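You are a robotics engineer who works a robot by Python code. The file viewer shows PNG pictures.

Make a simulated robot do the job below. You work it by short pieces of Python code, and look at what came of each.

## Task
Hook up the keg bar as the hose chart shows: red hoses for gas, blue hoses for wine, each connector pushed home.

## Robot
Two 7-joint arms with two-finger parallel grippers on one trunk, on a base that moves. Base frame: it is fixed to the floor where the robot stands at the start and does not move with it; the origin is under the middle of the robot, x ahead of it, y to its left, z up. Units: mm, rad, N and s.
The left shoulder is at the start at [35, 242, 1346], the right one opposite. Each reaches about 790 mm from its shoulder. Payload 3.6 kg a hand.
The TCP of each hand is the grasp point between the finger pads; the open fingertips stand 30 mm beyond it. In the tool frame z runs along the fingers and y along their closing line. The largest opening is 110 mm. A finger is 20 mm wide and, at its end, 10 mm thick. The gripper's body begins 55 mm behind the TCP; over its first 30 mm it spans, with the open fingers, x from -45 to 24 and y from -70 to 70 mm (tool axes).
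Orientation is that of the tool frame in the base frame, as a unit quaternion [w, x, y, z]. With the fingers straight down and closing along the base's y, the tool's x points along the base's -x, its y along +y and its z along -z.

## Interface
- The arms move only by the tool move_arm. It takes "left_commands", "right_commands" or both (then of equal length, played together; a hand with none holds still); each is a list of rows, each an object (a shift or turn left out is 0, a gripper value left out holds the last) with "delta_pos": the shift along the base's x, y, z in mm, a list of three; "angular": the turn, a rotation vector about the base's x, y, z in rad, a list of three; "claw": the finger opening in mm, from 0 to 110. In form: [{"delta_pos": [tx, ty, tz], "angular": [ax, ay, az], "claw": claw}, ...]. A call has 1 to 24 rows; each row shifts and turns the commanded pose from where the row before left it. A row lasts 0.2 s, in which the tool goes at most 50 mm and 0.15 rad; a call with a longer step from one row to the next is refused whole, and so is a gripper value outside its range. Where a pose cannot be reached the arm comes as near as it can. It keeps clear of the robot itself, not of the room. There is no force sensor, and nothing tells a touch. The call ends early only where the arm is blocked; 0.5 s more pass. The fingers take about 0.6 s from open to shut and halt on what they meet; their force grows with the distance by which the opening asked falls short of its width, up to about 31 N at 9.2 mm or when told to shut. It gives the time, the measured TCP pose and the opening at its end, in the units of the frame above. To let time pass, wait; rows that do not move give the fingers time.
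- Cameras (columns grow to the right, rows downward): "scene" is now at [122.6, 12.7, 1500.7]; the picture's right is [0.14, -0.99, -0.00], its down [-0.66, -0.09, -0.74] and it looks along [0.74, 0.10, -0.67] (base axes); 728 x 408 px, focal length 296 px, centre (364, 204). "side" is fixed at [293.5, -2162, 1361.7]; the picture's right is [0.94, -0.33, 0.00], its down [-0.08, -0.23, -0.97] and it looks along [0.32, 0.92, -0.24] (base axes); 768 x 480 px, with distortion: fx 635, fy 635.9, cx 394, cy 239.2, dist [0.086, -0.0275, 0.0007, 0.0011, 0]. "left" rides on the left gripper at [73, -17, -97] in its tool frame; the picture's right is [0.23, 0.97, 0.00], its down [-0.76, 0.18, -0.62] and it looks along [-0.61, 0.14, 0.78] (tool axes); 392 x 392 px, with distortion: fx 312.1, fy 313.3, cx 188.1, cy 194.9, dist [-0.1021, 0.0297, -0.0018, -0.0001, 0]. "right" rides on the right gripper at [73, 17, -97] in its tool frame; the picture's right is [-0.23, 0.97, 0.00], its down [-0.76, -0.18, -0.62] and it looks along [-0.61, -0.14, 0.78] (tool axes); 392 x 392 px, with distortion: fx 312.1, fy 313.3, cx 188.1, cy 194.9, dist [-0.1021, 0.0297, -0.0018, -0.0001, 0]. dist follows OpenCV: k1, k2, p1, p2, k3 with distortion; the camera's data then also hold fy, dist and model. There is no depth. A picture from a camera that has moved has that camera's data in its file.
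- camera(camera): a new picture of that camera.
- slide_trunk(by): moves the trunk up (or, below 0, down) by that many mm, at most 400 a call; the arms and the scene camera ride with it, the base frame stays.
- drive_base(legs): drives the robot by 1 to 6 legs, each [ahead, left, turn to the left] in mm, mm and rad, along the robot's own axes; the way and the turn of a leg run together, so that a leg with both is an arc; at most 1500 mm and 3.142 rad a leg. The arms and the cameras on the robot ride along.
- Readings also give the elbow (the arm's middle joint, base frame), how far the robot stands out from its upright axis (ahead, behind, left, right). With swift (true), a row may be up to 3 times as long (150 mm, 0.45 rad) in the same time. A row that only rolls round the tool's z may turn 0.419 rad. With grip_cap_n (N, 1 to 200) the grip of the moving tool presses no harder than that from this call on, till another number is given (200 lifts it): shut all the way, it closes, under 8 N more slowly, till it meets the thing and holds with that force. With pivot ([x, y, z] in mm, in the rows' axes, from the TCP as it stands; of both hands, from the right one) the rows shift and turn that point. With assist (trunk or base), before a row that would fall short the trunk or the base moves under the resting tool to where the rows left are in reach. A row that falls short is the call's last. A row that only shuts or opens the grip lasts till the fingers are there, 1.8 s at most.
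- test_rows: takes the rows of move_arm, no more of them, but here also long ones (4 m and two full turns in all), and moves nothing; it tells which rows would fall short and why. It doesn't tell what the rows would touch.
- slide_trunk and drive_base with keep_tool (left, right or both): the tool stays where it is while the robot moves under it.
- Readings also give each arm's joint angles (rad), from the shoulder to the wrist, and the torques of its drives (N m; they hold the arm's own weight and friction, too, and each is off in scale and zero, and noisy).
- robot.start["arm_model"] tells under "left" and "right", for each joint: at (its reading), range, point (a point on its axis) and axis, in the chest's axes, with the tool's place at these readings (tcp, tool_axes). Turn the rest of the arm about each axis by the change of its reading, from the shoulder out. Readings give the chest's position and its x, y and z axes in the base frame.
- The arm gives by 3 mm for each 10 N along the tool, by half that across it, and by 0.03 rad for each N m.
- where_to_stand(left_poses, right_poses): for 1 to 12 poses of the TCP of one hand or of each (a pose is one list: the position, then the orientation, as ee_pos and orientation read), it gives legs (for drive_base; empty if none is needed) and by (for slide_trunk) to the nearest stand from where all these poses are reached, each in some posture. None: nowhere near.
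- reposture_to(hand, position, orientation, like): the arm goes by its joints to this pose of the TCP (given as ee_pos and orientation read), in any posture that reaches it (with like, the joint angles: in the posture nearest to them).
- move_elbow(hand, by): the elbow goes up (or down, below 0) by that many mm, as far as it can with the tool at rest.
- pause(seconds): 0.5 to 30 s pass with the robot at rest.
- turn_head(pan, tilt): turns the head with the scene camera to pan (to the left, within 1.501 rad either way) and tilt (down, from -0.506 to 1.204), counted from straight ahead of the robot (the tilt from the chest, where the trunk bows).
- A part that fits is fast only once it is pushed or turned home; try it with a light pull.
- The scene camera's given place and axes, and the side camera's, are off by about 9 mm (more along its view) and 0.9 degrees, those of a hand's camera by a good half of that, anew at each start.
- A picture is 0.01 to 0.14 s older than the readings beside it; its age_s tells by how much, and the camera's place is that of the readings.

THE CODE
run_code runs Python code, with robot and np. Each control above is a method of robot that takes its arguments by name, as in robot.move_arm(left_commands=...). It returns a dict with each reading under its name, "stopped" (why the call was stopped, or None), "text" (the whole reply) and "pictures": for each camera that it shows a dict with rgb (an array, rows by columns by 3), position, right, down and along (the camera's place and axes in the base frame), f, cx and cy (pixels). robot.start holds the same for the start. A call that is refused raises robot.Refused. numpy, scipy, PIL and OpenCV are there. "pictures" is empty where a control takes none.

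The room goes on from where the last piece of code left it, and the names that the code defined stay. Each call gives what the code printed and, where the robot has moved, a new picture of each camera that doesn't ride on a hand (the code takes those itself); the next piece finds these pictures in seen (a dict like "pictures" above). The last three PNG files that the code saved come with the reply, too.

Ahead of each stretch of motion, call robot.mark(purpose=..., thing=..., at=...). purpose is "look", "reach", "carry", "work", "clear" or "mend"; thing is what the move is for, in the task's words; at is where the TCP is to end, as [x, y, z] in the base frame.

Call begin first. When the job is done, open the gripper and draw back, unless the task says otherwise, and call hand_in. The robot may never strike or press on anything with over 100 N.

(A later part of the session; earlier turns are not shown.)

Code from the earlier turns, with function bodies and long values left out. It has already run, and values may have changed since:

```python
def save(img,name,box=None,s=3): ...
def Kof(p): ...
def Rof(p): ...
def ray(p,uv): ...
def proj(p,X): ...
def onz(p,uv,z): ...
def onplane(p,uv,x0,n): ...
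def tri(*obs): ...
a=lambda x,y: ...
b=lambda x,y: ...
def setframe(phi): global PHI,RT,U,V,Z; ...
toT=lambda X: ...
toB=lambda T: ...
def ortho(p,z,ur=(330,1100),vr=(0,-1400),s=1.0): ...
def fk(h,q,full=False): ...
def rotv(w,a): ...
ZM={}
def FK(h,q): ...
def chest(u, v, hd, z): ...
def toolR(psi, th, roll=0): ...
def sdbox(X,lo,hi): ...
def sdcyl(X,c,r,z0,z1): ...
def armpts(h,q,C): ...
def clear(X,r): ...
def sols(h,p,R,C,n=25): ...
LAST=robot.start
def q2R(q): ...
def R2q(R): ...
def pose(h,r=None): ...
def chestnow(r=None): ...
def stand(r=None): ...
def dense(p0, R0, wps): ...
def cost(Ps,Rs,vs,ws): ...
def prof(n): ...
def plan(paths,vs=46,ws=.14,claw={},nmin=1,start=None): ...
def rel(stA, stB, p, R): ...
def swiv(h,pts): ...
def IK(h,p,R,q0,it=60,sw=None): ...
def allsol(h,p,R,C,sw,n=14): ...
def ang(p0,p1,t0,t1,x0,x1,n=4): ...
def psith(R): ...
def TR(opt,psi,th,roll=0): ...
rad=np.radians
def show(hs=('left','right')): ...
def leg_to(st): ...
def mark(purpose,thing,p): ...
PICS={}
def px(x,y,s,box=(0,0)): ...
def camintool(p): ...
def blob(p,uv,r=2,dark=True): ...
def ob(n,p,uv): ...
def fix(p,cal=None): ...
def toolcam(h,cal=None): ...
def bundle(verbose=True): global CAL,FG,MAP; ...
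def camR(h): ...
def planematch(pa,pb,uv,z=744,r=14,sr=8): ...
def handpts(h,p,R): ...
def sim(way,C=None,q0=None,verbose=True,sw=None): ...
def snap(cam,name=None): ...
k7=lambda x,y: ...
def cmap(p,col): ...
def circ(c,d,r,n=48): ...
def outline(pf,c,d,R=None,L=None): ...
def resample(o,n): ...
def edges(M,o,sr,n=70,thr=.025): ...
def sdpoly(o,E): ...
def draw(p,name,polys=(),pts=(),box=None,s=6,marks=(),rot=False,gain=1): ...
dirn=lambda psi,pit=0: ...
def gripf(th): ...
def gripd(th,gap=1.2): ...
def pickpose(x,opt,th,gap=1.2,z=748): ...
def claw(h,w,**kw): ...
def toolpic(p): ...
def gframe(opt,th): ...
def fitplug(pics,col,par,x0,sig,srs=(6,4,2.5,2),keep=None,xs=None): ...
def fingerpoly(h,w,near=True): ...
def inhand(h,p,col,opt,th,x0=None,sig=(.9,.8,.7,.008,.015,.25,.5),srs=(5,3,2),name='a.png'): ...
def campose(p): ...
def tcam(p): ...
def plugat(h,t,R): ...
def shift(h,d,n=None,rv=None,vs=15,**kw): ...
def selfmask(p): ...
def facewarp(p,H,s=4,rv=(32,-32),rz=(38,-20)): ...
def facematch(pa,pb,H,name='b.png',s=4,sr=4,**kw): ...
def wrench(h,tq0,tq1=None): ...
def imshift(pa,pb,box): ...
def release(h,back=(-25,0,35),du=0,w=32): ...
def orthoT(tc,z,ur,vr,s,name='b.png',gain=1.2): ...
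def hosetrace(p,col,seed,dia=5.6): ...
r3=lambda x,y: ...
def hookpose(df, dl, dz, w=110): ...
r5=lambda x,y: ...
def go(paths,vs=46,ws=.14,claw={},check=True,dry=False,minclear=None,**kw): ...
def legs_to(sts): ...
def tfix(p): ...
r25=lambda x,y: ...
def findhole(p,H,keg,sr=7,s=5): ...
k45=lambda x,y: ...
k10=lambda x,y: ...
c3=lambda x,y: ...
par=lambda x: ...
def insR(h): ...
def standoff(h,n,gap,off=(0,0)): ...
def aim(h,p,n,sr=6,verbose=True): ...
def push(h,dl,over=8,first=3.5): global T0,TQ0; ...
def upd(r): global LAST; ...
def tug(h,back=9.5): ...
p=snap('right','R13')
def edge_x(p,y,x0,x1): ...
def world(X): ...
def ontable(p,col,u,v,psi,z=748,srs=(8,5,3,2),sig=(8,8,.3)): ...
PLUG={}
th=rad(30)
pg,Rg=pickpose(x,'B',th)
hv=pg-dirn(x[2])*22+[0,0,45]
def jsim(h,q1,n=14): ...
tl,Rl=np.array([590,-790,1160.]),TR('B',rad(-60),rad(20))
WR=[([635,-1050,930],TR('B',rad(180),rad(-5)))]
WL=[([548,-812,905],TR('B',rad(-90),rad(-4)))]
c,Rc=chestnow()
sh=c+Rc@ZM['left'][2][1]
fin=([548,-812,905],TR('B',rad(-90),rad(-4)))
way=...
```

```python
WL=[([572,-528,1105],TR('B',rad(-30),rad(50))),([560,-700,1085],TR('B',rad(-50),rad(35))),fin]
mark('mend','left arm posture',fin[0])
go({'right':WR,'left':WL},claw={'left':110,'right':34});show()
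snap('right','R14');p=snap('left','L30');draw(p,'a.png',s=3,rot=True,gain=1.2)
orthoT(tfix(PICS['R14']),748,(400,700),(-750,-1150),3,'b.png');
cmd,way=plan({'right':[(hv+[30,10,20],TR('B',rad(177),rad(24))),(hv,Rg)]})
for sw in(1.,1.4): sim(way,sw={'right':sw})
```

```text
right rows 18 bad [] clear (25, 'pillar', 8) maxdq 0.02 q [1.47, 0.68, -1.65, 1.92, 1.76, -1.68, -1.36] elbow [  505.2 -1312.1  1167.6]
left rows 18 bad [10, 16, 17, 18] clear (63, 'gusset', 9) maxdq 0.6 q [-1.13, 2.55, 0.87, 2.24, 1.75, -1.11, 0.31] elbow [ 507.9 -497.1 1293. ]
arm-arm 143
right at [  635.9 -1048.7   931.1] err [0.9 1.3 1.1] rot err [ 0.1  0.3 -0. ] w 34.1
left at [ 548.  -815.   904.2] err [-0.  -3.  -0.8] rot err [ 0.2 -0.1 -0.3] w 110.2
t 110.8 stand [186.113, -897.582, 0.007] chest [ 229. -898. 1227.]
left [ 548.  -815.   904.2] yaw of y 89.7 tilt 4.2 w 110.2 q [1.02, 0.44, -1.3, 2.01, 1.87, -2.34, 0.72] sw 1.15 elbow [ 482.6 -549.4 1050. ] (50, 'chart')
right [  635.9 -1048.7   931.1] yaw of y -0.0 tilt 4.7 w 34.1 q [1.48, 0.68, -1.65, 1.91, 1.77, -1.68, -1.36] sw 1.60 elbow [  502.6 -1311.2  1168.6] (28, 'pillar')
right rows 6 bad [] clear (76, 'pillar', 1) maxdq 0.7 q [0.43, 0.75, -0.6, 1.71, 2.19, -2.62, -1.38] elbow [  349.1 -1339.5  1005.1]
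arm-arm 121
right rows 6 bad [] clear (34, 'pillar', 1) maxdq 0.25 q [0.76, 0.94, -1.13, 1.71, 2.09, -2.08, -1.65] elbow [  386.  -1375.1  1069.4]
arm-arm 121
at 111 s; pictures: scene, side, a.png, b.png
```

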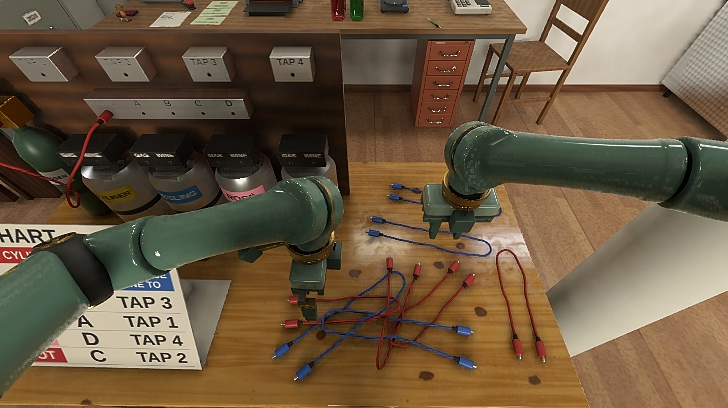

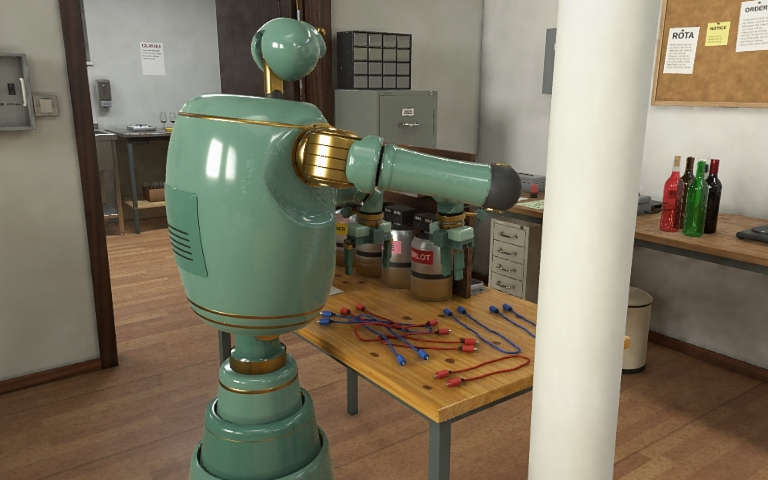

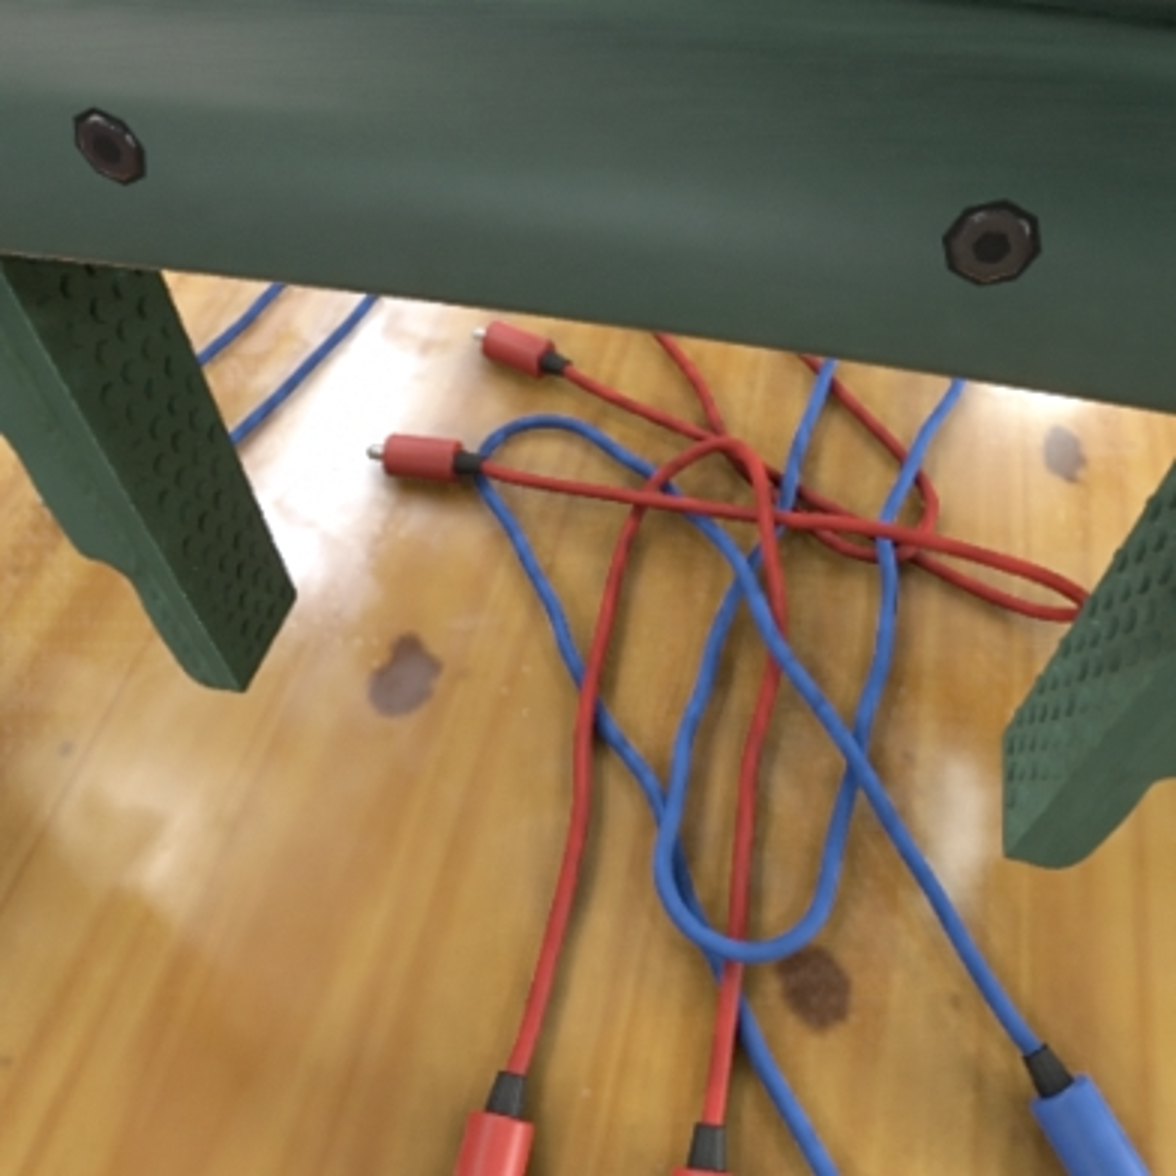

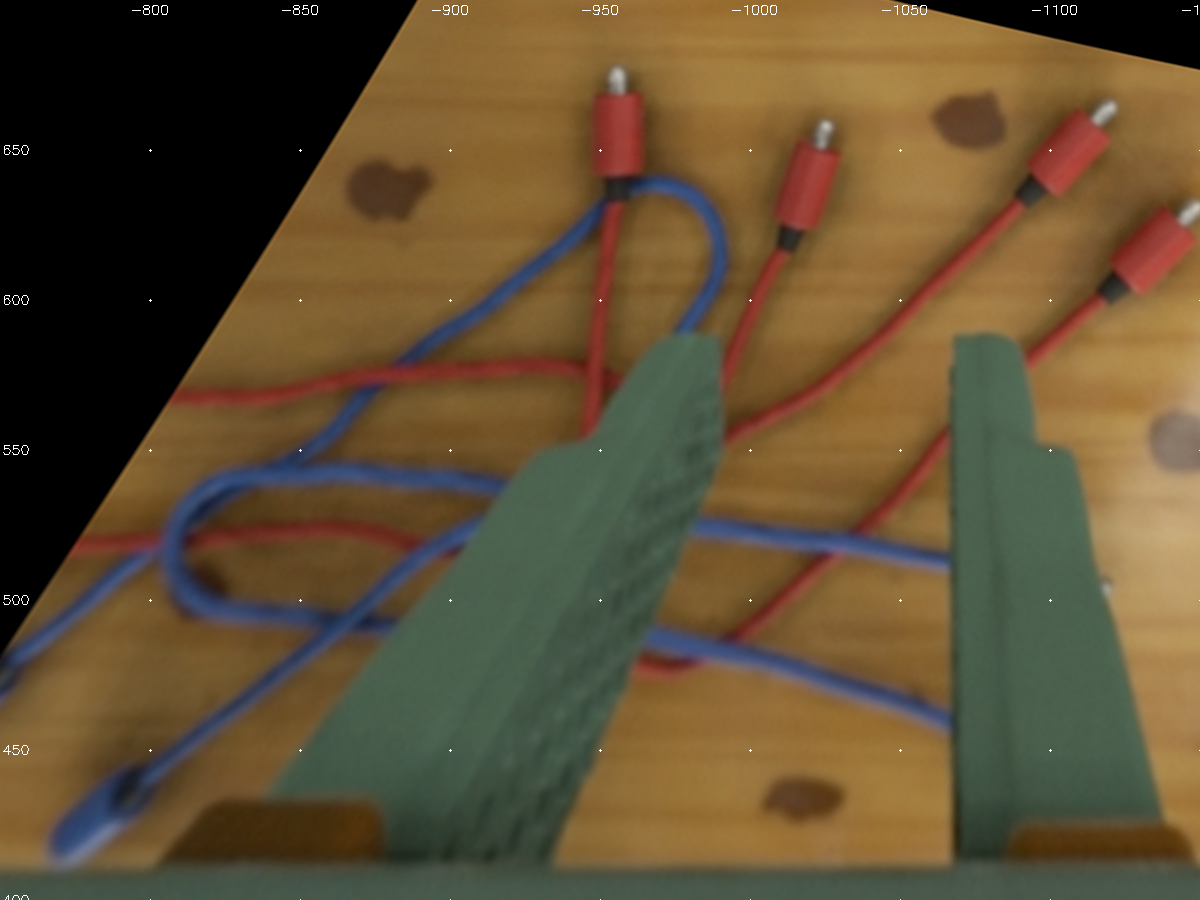

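```python
import inspect, time
print(pg,hv,Rg)
show()
p=snap('scene','S20')
save(orthoT(tfix(p),748,(380,950),(-1320,-650),1.5,'o20.png') if False else p['rgb'],'S20.png') if False else None
```

```text
[  490.4 -1201.    772.2] [  512.3 -1202.7   817.2] [[ 0.9 -0.1 -0.5]
 [-0.1 -1.   0. ]
 [-0.5  0.  -0.9]]
t 110.8 stand [186.113, -897.582, 0.007] chest [ 229. -898. 1227.]
left [ 548.  -815.   904.2] yaw of y 89.7 tilt 4.2 w 110.2 q [1.02, 0.44, -1.3, 2.01, 1.87, -2.34, 0.72] sw 1.15 elbow [ 482.6 -549.4 1050. ] (50, 'chart')
right [  635.9 -1048.7   931.1] yaw of y -0.0 tilt 4.7 w 34.1 q [1.48, 0.68, -1.65, 1.91, 1.77, -1.68, -1.36] sw 1.60 elbow [  502.6 -1311.2  1168.6] (28, 'pillar')
at 111 s; pictures: none, as the robot has not moved
```

```python
p=PICS['S20'];save(p['rgb'],'a.png',None,2)
orthoT(tfix(p),748,(360,950),(-650,-1320),1.6,'b.png')
d=snap('side','D20');save(d['rgb'],'c.png',None,1.8)
```

```text
at 111 s; pictures: a.png, b.png, c.png
```

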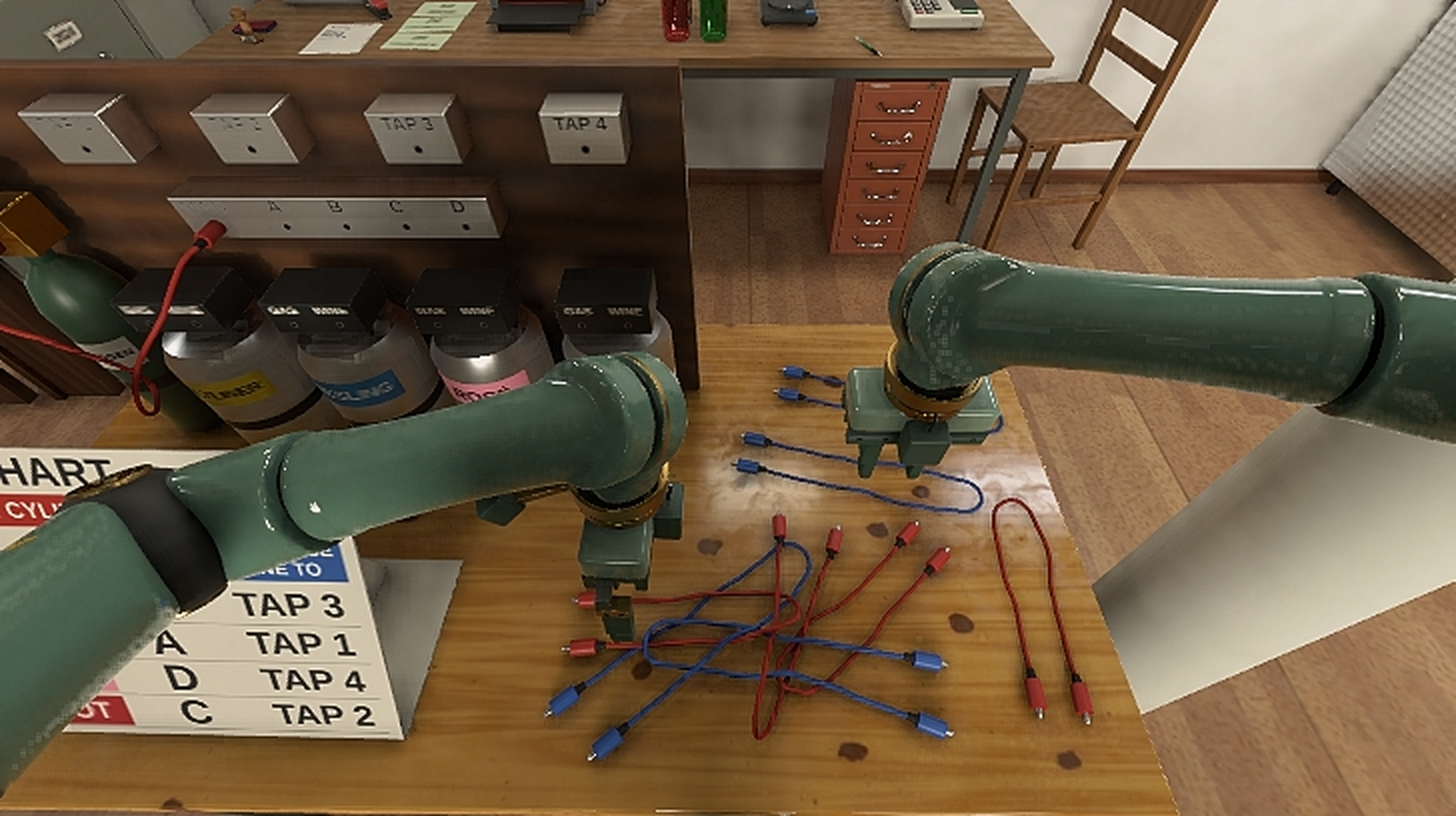

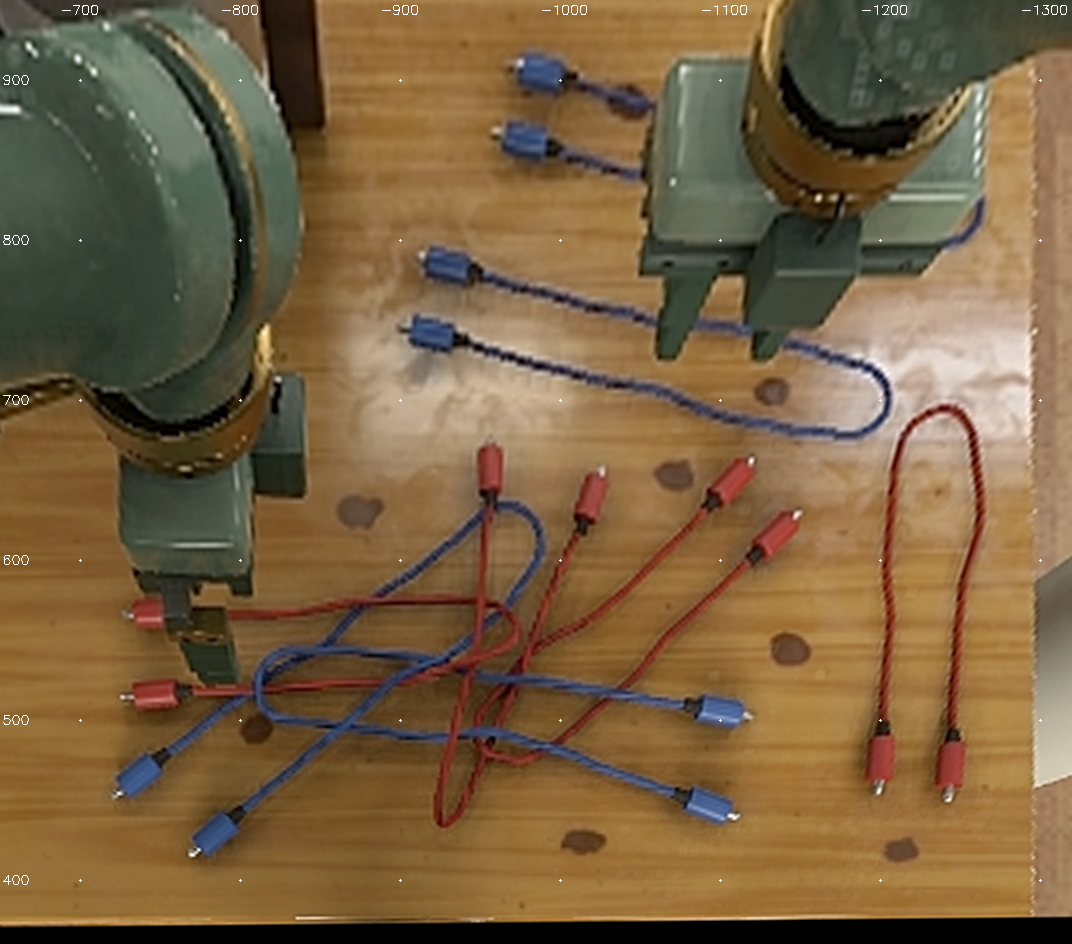

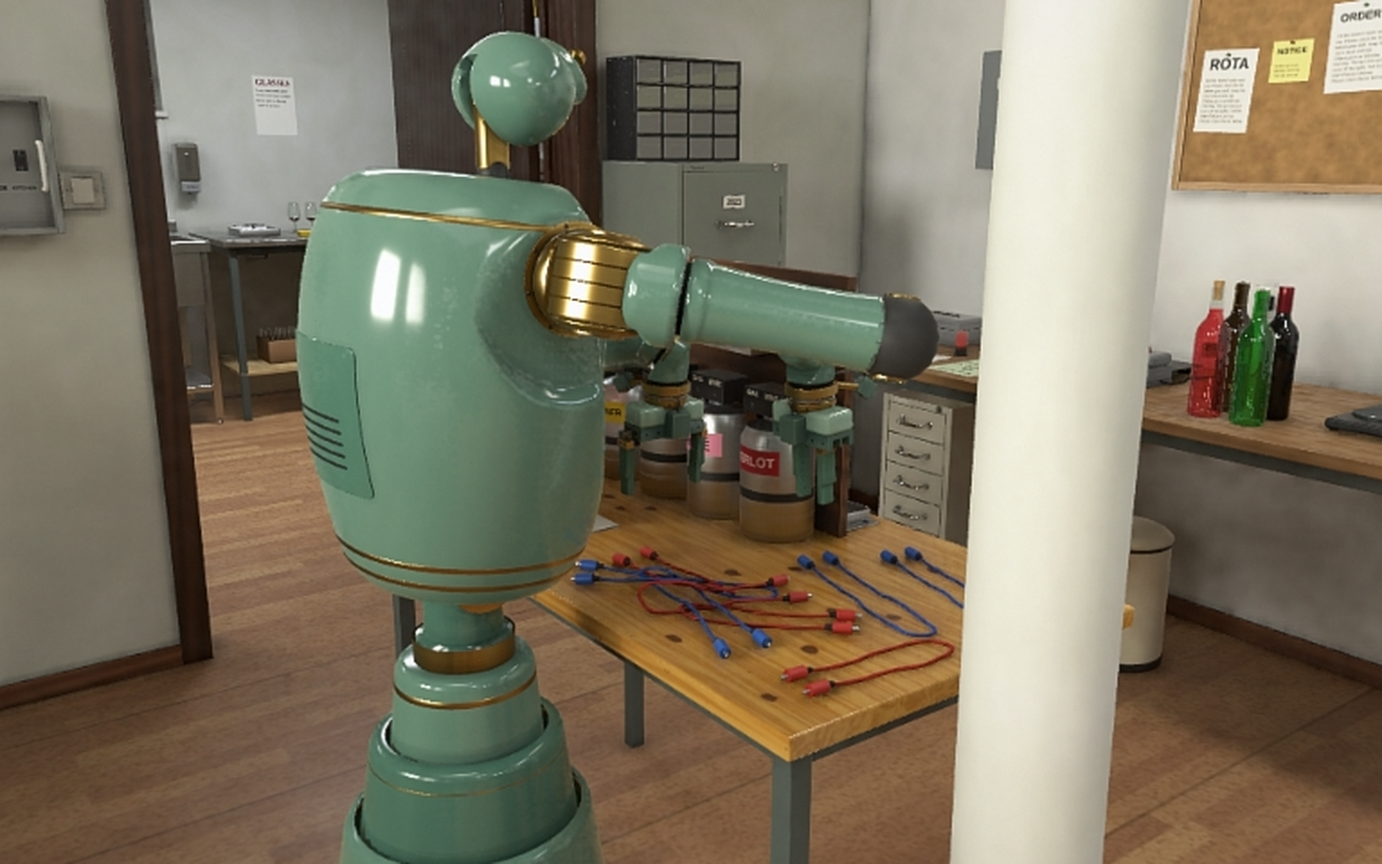

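```python
W={'right':[(hv+[30,10,20],TR('B',rad(177),rad(24))),(hv,Rg),(pg,Rg)]}
cmd,way=plan(W)
for s in (1.0,1.2,1.4,1.6,1.8): print(s,end=' ');sim(way,sw={'right':s})
print(robot.test_rows(**cmd)['text'])
for k in (0,3,5,8):
    print(way['right'][min(k,len(way['right'])-1)][0])
```

```text
1.0 right rows 8 bad [] clear (62, 'table', 8) maxdq 0.7 q [0.34, 0.72, -0.6, 1.67, 1.95, -2.42, -1.59] elbow [  329.1 -1332.2   990.9]
arm-arm 121
1.2 right rows 8 bad [] clear (52, 'pillar', 1) maxdq 0.49 q [0.47, 0.83, -0.83, 1.67, 1.93, -2.19, -1.67] elbow [  348.6 -1353.8  1018.8]
arm-arm 121
1.4 right rows 8 bad [] clear (34, 'pillar', 1) maxdq 0.25 q [0.65, 0.91, -1.11, 1.67, 1.94, -1.97, -1.75] elbow [  371.4 -1368.4  1048.7]
arm-arm 121
1.6 right rows 8 bad [] clear (22, 'pillar', 2) maxdq 0.11 q [0.88, 0.95, -1.44, 1.67, 1.97, -1.76, -1.82] elbow [  396.5 -1375.2  1079.5]
arm-arm 121
1.8 right rows 8 bad [] clear (17, 'pillar', 2) maxdq 0.24 q [1.12, 0.94, -1.78, 1.67, 2.01, -1.56, -1.89] elbow [  422.9 -1374.2  1109.9]
arm-arm 121
every row is in reach
[  635.9 -1048.7   931.1]
[  586.3 -1125.    881.3]
[  548.2 -1183.7   843.1]
[  490.4 -1201.    772.2]
at 111 s; pictures: scene, side
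```

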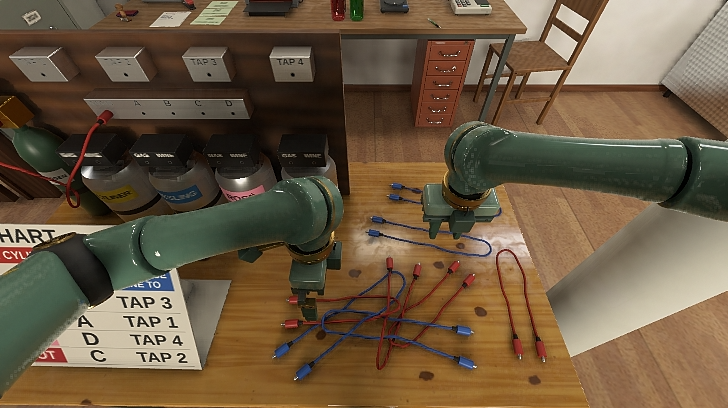

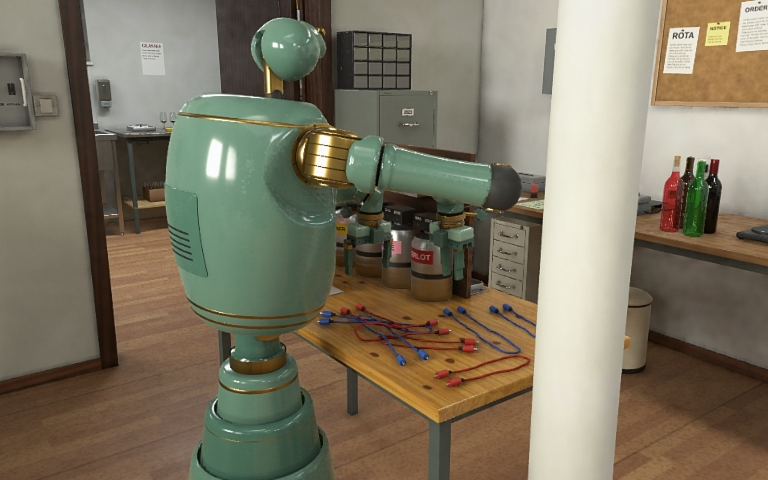

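```python
W={'right':[([560,-1080,895],TR('B',rad(179),rad(4))),(hv+[8,20,25],TR('B',rad(177),rad(22))),(hv,Rg)]}
cmd,way=plan(W)
for s in (1.2,1.4,1.6,1.8,2.0): print(s,end=' ');sim(way,sw={'right':s})
```

```text
1.2 right rows 7 bad [] clear (53, 'pillar', 1) maxdq 0.49 q [0.57, 0.86, -0.84, 1.71, 2.11, -2.33, -1.54] elbow [  366.  -1361.   1036.1]
arm-arm 121
1.4 right rows 7 bad [] clear (35, 'pillar', 1) maxdq 0.25 q [0.76, 0.94, -1.13, 1.71, 2.09, -2.08, -1.65] elbow [  386.  -1375.1  1069.4]
arm-arm 121
1.6 right rows 7 bad [] clear (23, 'pillar', 2) maxdq 0.13 q [1.01, 0.98, -1.47, 1.71, 2.1, -1.86, -1.75] elbow [  408.2 -1381.4  1103.8]
arm-arm 121
1.8 right rows 7 bad [] clear (16, 'pillar', 3) maxdq 0.24 q [1.27, 0.97, -1.82, 1.71, 2.13, -1.64, -1.85] elbow [  431.7 -1379.5  1137.7]
arm-arm 121
2.0 right rows 7 bad [] clear (14, 'pillar', 4) maxdq 0.47 q [1.49, 0.91, -2.14, 1.71, 2.19, -1.45, -1.95] elbow [  455.6 -1369.6  1169.9]
arm-arm 121
at 111 s; pictures: none, as the robot has not moved
```

```python
mark('reach','red hose (Riesling GAS to manifold A), first connector',pg)
upd(robot.move_elbow(hand='right',by=-90));show(('right',))
go({'right':[(hv+[30,10,20],TR('B',rad(177),rad(24))),(hv,Rg)]},vs=42)
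show(('right',))
p=snap('right','R15');x,O,E,res=ontable(p,'red',*PLUG['Rr1']);print(x,np.degrees(x[2]),res,len(E))
draw(p,'a.png',[O],[E],None,2.5,gain=1.2)
```

```text
t 112.0 stand [186.082, -897.677, 0.007] chest [ 229.1 -898.1 1226.3]
right [  636.  -1049.    931.4] yaw of y -0.0 tilt 4.7 w 34.1 q [1.08, 0.63, -1.16, 1.91, 1.78, -2.12, -1.28] sw 1.20 elbow [  476.6 -1298.4  1081.6] (53, 'pillar')
right rows 7 bad [] clear (52, 'pillar', 1) maxdq 0.09 q [0.57, 0.86, -0.83, 1.72, 2.12, -2.33, -1.54] elbow [  365.9 -1361.   1035.2]
arm-arm 122
right at [  512.7 -1204.6   815.6] err [ 0.4 -1.8 -1.6] rot err [-0.4  0.1  0. ] w 34.1
t 113.9 stand [186.113, -897.582, 0.007] chest [ 225.9 -897.3 1234.3]
right [  512.7 -1204.6   815.6] yaw of y -4.3 tilt -30.0 w 34.1 q [0.79, 0.94, -1.18, 1.68, 2.08, -2.04, -1.69] sw 1.43 elbow [  387.7 -1377.1  1076.3] (56, 'pillar')
[  478.3 -1201.9     3.1] 175.4118388074071 0.14719206983688202 55
at 114 s; pictures: scene, side, a.png
```

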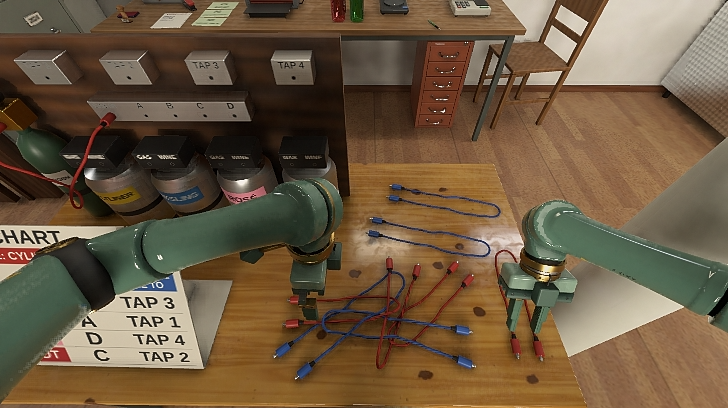

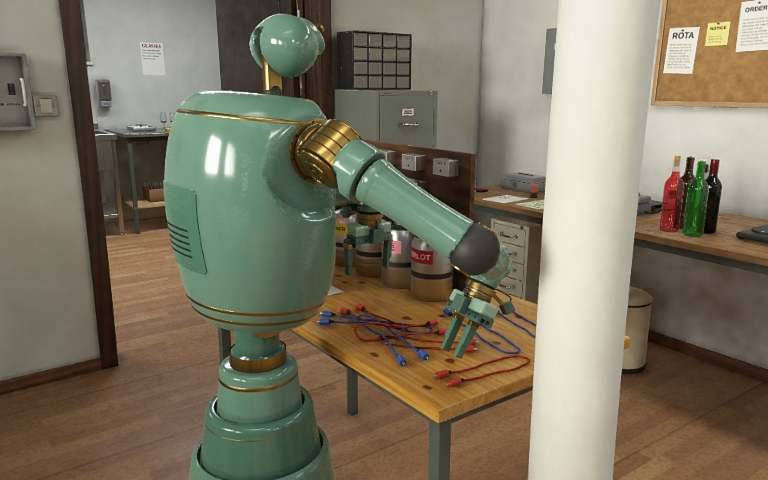

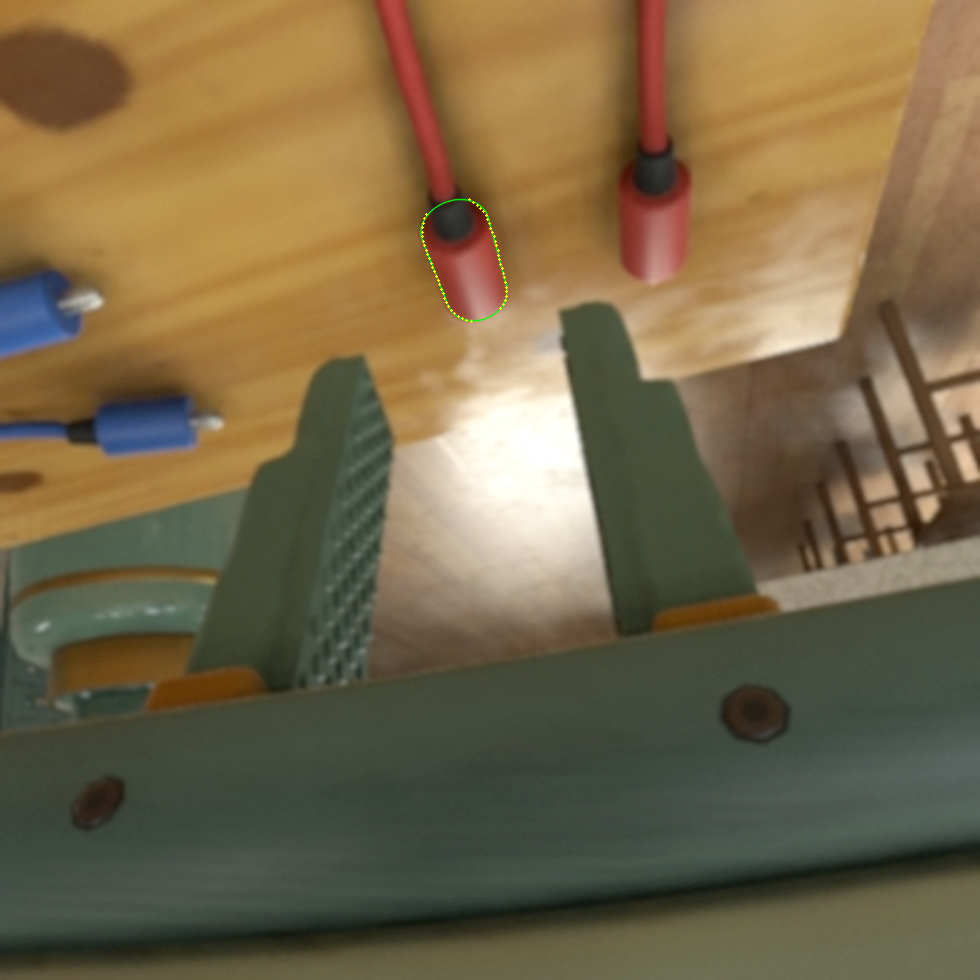

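```python
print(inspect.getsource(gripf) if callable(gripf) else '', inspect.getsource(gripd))
pg,Rg=pickpose(x,'B',th);print(pg)
go({'right':[(pg,Rg)]},vs=22)
print(pose('right')[0]-pg)
```

```text
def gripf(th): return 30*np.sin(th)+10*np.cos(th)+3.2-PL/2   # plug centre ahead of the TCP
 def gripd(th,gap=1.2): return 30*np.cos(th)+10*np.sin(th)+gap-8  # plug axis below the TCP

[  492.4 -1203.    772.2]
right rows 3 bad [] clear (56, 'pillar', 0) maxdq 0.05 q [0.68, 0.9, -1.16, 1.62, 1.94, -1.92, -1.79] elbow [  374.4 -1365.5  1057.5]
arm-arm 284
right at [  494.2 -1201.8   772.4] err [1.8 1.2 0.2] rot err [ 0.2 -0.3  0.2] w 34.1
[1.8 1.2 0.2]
at 115 s; pictures: scene, side
```

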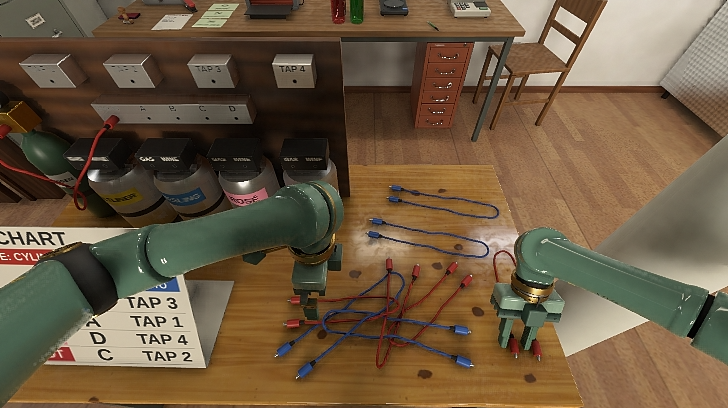

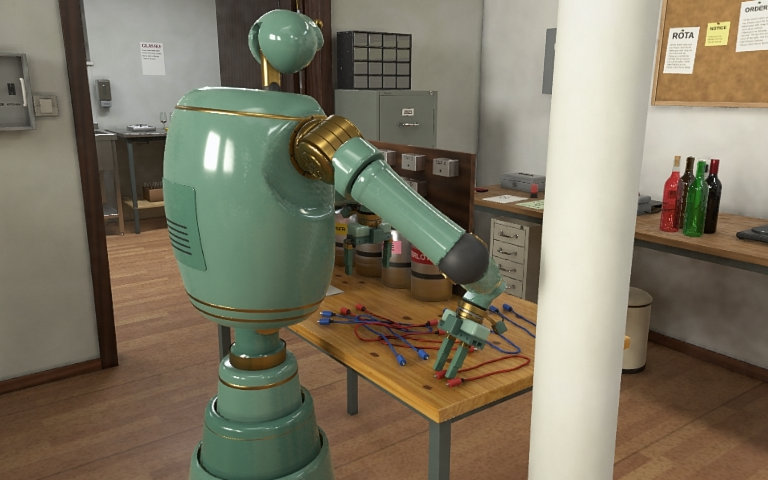

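```python
claw('right',0)
p=snap('right','R16');inhand('right',p,'red','B',th);show()
```

```text
right width 15.0
right in hand f,l,up [ 15.1   0.1 -23.6] prior [ 14.1   0.  -24.2] yaw,pitch [ 0.  -0.4] R,L [ 7.7 25.3] res 0.49 32
t 115.7 stand [186.113, -897.582, 0.007] chest [ 224.5 -898.4 1241.3]
left [ 547.9 -815.1  904.3] yaw of y 89.7 tilt 4.0 w 110.2 q [0.96, 0.43, -1.28, 1.98, 1.8, -2.32, 0.66] sw 1.11 elbow [ 470.7 -549.8 1053.3] (61, 'chart')
right [  494.4 -1202.    771.9] yaw of y -4.4 tilt -29.7 w 15.0 q [0.66, 0.88, -1.16, 1.6, 1.92, -1.91, -1.81] sw 1.42 elbow [  373.3 -1361.3  1059.5] (63, 'table')
at 116 s; pictures: scene, side, a.png
```

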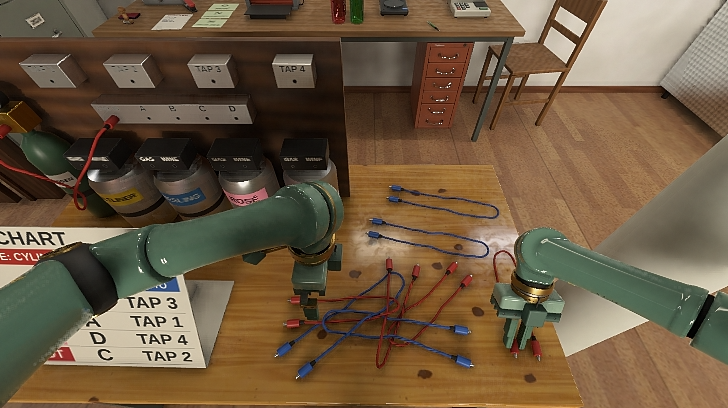

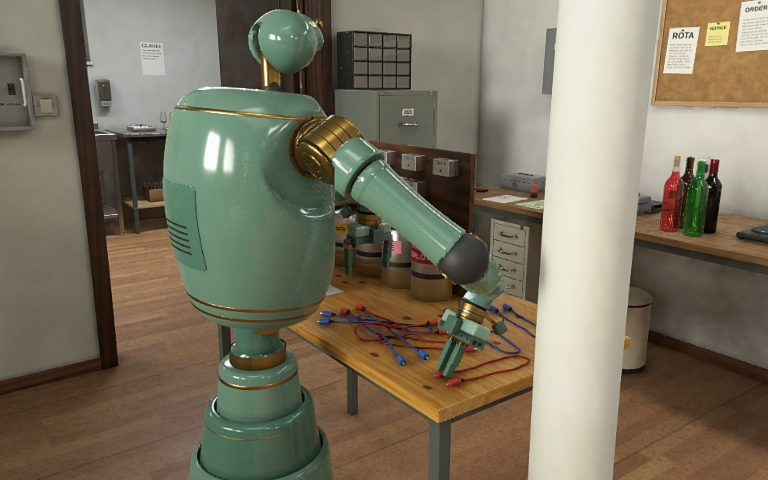

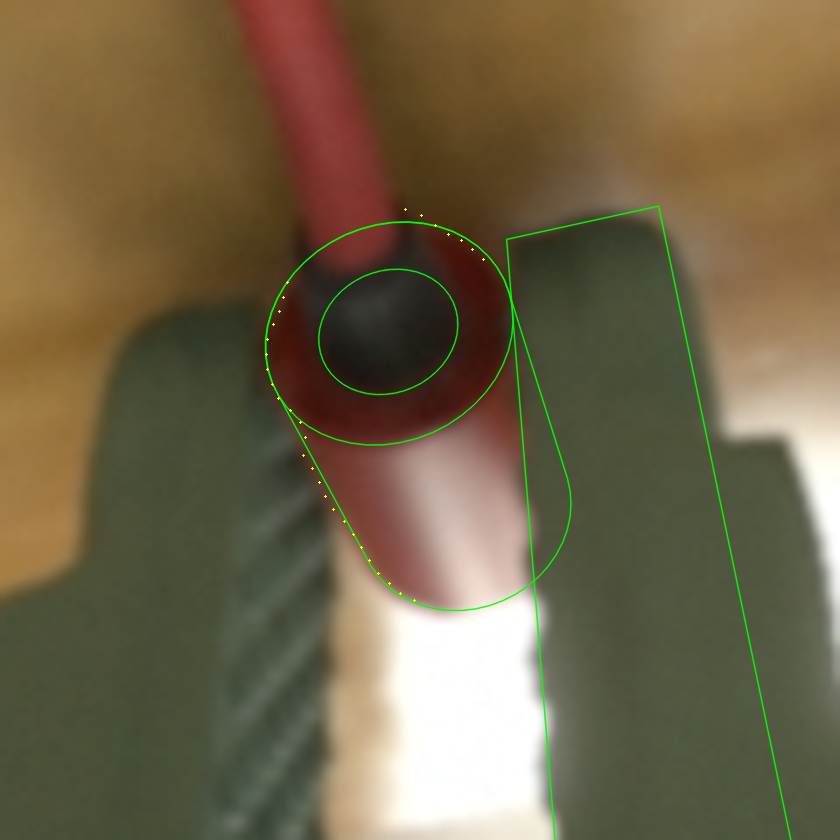

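```python
W={'right':[([515,-1195,860],TR('B',rad(176),th)),([540,-1150,1030],TR('B',rad(160),rad(20))),([560,-1060,1170],TR('B',rad(100),rad(25))),([610,-1000,1290],TR('B',rad(10),rad(40)))]}
cmd,way=plan(W,vs=42)
for s in (1.0,1.4,1.8): print(s,end=' ');sim(way,sw={'right':s})
print(robot.test_rows(right_commands=cmd['right_commands'][:24])['text'])
```

```text
1.0 right rows 27 bad [] clear (21, 'pillar', 19) maxdq 0.53 q [1.78, 0.5, -0.93, 2.16, 2.41, -2.66, 2.41] elbow [  528.8 -1266.   1286.1]
arm-arm 197
1.4 right rows 27 bad [] clear (22, 'pillar', 22) maxdq 0.25 q [1.85, 0.54, -1.02, 2.16, 2.31, -2.47, 2.28] elbow [  519.9 -1277.3  1304. ]
arm-arm 197
1.8 right rows 27 bad [] clear (28, 'pillar', 4) maxdq 0.6 q [2.24, 0.66, -1.45, 2.16, 2.13, -1.89, 1.97] elbow [  468.9 -1305.4  1384.5]
arm-arm 197
every row is in reach
at 116 s; pictures: scene, side
```

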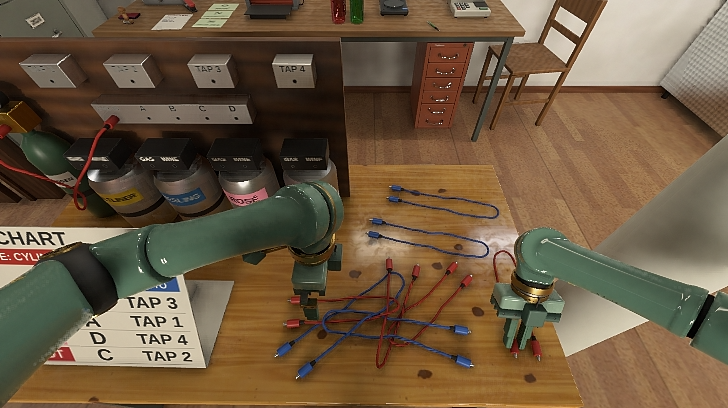

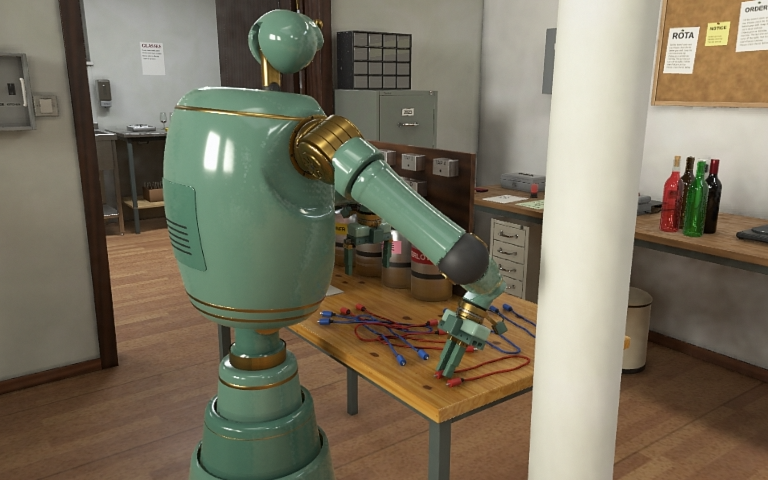

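```python
def B(psi,t): return TR('B',rad(psi),rad(t))
def A(psi,t): return TR('A',rad(psi),rad(t))
for W in [
 [([500,-1190,860],B(176,25)),([490,-1150,1050],B(176,15)),([490,-1080,1220],B(150,10)),([530,-980,1280],B(80,25)),([590,-930,1290],B(10,40))],
 [([500,-1190,860],B(176,25)),([500,-1150,1050],B(176,20)),([510,-1070,1230],B(170,15)),([540,-950,1280],B(90,20)),([590,-900,1290],B(10,40))],
 ]:
    cmd,way=plan({'right':W},vs=44)
    for s in (1.1,1.4,1.8): print(s,end=' ');sim(way,sw={'right':s})
```

```text
1.1 right rows 30 bad [11, 12, 13, 14, 15, 16] clear (28, 'pillar', 15) maxdq 1.05 q [1.85, 0.28, -1.02, 2.09, 2.45, -2.72, 2.63] elbow [  545.5 -1200.   1308.3]
arm-arm 176
1.4 right rows 30 bad [11, 12, 13, 14, 15, 16] clear (26, 'pillar', 15) maxdq 1.12 q [1.85, 0.28, -1.02, 2.09, 2.44, -2.72, 2.62] elbow [  545.4 -1200.2  1308.7]
arm-arm 176
1.8 right rows 30 bad [11, 12, 13, 14, 15, 16] clear (39, 'pillar', 3) maxdq 0.6 q [2.13, 0.39, -1.31, 2.09, 2.19, -2.13, 2.26] elbow [  511.2 -1231.9  1378.3]
arm-arm 176
1.1 right rows 33 bad [10, 11, 12, 13, 14, 15, 16, 17, 18, 25, 26, 27, 28, 29, 30, 31, 32, 33] clear (29, 'pillar', 9) maxdq 4.16 q [0.05, 2.55, 0.44, 2.22, -0.38, 0.48, 2.98] elbow [  286.2 -1304.4  1503.2]
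arm-arm 173
1.4 right rows 33 bad [10, 11, 12, 13, 14, 15, 16, 17, 18, 25, 26, 27, 28, 29, 30, 31, 32, 33] clear (24, 'pillar', 13) maxdq 5.09 q [0.05, 2.55, 0.44, 2.22, -0.38, 0.48, 2.98] elbow [  286.2 -1304.4  1503.2]
arm-arm 188
1.8 right rows 33 bad [10, 11, 12, 13, 14, 15, 16, 17, 18, 25, 26, 27, 28, 29, 30, 31, 32, 33] clear (37, 'pillar', 18) maxdq 3.98 q [0.05, 2.55, 0.44, 2.22, -0.38, 0.48, 2.98] elbow [  286.2 -1304.4  1503.2]
arm-arm 188
at 116 s; pictures: none, as the robot has not moved
```

```python
def evalway(h,W,sws=(1.2,1.6),vs=44,q0=None,C=None,start=None):
    cmd,way=plan({h:W},vs=vs,start=start);C=C or chestnow();c,Rc=C;out=[]
    for s in sws:
        q=np.array(LAST[h+'_joint angles'] if q0 is None else q0);bad=0;cl=[];lim=0
        for p,R in way[h]:
            qn,ok=IK(h,Rc.T@(p-c),Rc.T@R,q,25,s)
            if not ok: qn,ok=IK(h,Rc.T@(p-c),Rc.T@R,q,40)
            q=qn;bad+=not ok;X,r,pts=armpts(h,q,C);cl.append(clear(X,r)[0])
        out.append((bad,min(cl),int(np.argmin(cl)),len(cl)))
    return out
print([ (j['range']) for j in robot.start['arm_model']['right']['joints']] if 'joints' in robot.start['arm_model']['right'] else robot.start['arm_model']['right'].keys())
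for W in [
 [([515,-1190,860],B(176,28)),([540,-1130,1040],B(170,20)),([570,-1040,1200],B(140,15)),([600,-950,1280],B(70,25)),([620,-900,1290],B(10,40))],
 [([515,-1190,860],B(176,28)),([550,-1110,1040],B(176,20)),([580,-1020,1200],B(170,10)),([610,-920,1270],B(90,20)),([630,-880,1290],B(10,40))],
 [([510,-1180,860],B(176,28)),([530,-1100,1040],B(185,20)),([560,-1000,1220],B(180,10)),([600,-900,1270],B(90,20)),([630,-880,1290],B(10,40))],
 ]:
    print(evalway('right',W,(1.2,1.5,1.8)))
```

```text
dict_keys(['at', 'range', 'point', 'axis', 'slides', 'tcp', 'tool_axes'])
[(0, 18, 10, 30), (0, 19, 9, 30), (0, 28, 4, 30)]
[(0, 23, 9, 34), (0, 18, 8, 34), (0, 21, 6, 34)]
[(6, 24, 9, 35), (6, 18, 8, 35), (6, 19, 6, 35)]
at 116 s; pictures: none, as the robot has not moved
```

```python
print(LAST['text'][:2500]); print(robot.start['arm_model']['right']['range'])
```

```text
time: 115.7
left_ee_pos: [769.2, -610.6, 904.3]
left_orientation: [-0.028, 0.592, 0.805, 0.021]
left_gripper_width: 110.2
left_joint angles: [0.965, 0.428, -1.279, 1.977, 1.805, -2.323, 0.66]
left_joint torques: [8.68, -1.88, 5.38, 3.42, 0.18, 0.14, 0.09]
left_elbow: [615.2, -381.2, 1053.3]
right_ee_pos: [835.6, -995.5, 771.9]
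right_orientation: [0.028, 0.96, 0.112, -0.255]
right_gripper_width: 15.0
right_joint angles: [0.665, 0.881, -1.159, 1.595, 1.916, -1.909, -1.812]
right_joint torques: [9.1, 5.92, 5.11, 3.25, 0.15, 0.0, -0.08]
right_elbow: [768.5, -1184.0, 1059.5]
right joints allow a turn about the tool's z of: [4.887, -1.222]
trunk travel left (down, up): [-355.0, 408.0]
robot x, y, heading: [449.5, -798.9, 0.315]
stands out: [455.0, 317.0, 410.0, 540.0]
chest position: [486.3, -788.1, 1241.3]
chest axes: [[0.9456, 0.3087, -0.103], [-0.3104, 0.9506, 0.0001], [0.0979, 0.0319, 0.9947]]
head pan, tilt: [0.0, 0.899]
[[-1.15192, 2.96706], [-0.40143, 2.56563], [-2.56563, 2.56563], [0.03491, 2.51327], [-2.86234, 2.86234], [-2.86234, 2.86234], [-3.00197, 3.00197]]
at 116 s; pictures: none, as the robot has not moved
```

```python
for W in [
 [([505,-1190,840],B(165,25)),([520,-1150,900],B(90,10)),([570,-1130,1000],B(20,25)),([620,-1090,1180],B(0,45)),([640,-1000,1290],B(0,50))],
 [([495,-1185,840],B(165,22)),([500,-1140,900],B(90,5)),([540,-1130,990],B(15,25)),([600,-1100,1160],B(0,50)),([640,-980,1290],B(0,55))],
 ]:
    print(evalway('right',W,(0.8,1.0,1.2,1.5,1.8)))
    cmd,way=plan({'right':W},vs=44);sim(way,sw={'right':1.2})
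```

```text
[(3, 28, 26, 30), (3, 30, 26, 30), (3, 23, 25, 30), (3, 19, 26, 30), (3, 40, 2, 30)]
right rows 29 bad [22, 23, 24] clear (23, 'pillar', 25) maxdq 0.3 q [1.79, 0.48, -1.05, 2.17, 2.18, -2.68, 2.53] elbow [  531.5 -1259.   1288.2]
arm-arm 170
[(8, 32, 27, 31), (8, 32, 27, 31), (8, 33, 27, 31), (8, 20, 27, 31), (8, 34, 27, 31)]
right rows 30 bad [19, 20, 21, 22, 23, 24, 25, 26] clear (33, 'pillar', 27) maxdq 0.35 q [1.74, 0.4, -1.04, 2.19, 2.18, -2.84, 2.67] elbow [  542.1 -1235.3  1275.2]
arm-arm 156
at 116 s; pictures: none, as the robot has not moved
```

```python
st=stand();C0=chestnow();dv=120
C1=(C0[0]+[0,dv,0],C0[1])
W1={'right':[([505,-1203,850],B(172,28))],'left':[([545,-950,960],B(-90,35))]}
cmd,way=plan(W1);q1=sim(way)
S={h:(W1[h][-1][0]+np.array([0,dv,0]),W1[h][-1][1]) for h in W1}
for h in S:
    X,r,pts=armpts(h,q1[h],C1);print(h,clear(X,r))
W2={'right':[([535,-1120,1000],B(160,25)),([570,-1090,1160],B(100,25)),([630,-990,1290],B(10,40))]}
cmd,way=plan(W2,start=S)
for s in (1.1,1.4,1.8): sim(way,C=C1,q0=q1,sw={'right':s})
```

```text
right rows 6 bad [] clear (56, 'pillar', 6) maxdq 0.05 q [0.76, 1.0, -1.12, 1.8, 2.1, -2.04, -1.59] elbow [  374.3 -1387.5  1097. ]
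left rows 6 bad [] clear (59, 'gusset', 5) maxdq 0.18 q [1.01, 0.39, -1.28, 1.99, 1.5, -1.43, 0.27] elbow [ 482.8 -563.5 1061.8]
arm-arm 211
right (144, 'table')
left (54, 'gusset')
right rows 24 bad [] clear (105, 'pillar', 22) maxdq 0.46 q [1.66, 0.84, -0.79, 2.18, 2.29, -2.43, 1.93] elbow [  471.2 -1236.7  1258.2]
arm-arm 208
right rows 24 bad [] clear (110, 'pillar', 8) maxdq 0.24 q [2.02, 0.98, -1.23, 2.18, 2.14, -1.99, 1.69] elbow [  429.5 -1262.1  1315.5]
arm-arm 208
right rows 24 bad [17, 18, 19, 20] clear (110, 'pillar', 4) maxdq 0.71 q [2.63, 0.97, -1.95, 2.18, 2.08, -1.5, 1.47] elbow [  369.9 -1261.5  1395.8]
arm-arm 208
at 116 s; pictures: none, as the robot has not moved
```

```python
mark('carry','red hose (Riesling GAS to manifold A)',[650,-990,1290])
go(W1,vs=35,claw={'left':38})
upd(robot.drive_base(legs=legs_to([[st[0],st[1]+dv,0]])));show()
W2={'right':[([545,-1120,1000],B(160,25)),([595,-1090,1160],B(100,25)),([655,-990,1290],B(10,40))]}
go(W2,vs=44,dry=True)
```

```text
right rows 6 bad [] clear (56, 'pillar', 6) maxdq 0.05 q [0.76, 1.0, -1.12, 1.8, 2.1, -2.04, -1.59] elbow [  374.3 -1387.5  1097. ]
left rows 6 bad [] clear (59, 'gusset', 5) maxdq 0.18 q [1.01, 0.39, -1.28, 1.99, 1.5, -1.43, 0.27] elbow [ 482.8 -563.5 1061.8]
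arm-arm 211
right at [  504.2 -1202.9   850.1] err [-0.8  0.1  0.1] rot err [-0.1  0.3  0.1] w 15.0
left at [ 544.9 -948.4  961.3] err [-0.1  1.6  1.3] rot err [ 0.1 -0.2 -0. ] w 38.3
t 118.9 stand [188.17, -775.352, 0.004] chest [ 223.4 -774.2 1248.7]
left [ 544.3 -827.3  961.4] yaw of y 89.8 tilt -35.0 w 38.3 q [0.67, 0.23, -0.93, 1.98, 1.48, -1.82, 0.22] sw 0.68 elbow [ 423.9 -487.5 1000.5] (63, 'chart')
right [  500.7 -1081.6   850.4] yaw of y -8.7 tilt -28.0 w 15.0 q [0.77, 1.0, -1.16, 1.78, 2.08, -1.99, -1.62] sw 1.45 elbow [  371.7 -1265.5  1102.4] (144, 'table')
right rows 24 bad [] clear (107, 'pillar', 9) maxdq 0.23 q [2.04, 0.97, -1.33, 2.11, 2.05, -1.86, 1.57] elbow [  426.6 -1256.8  1327.1]
arm-arm 210
at 119 s; pictures: scene, side
```

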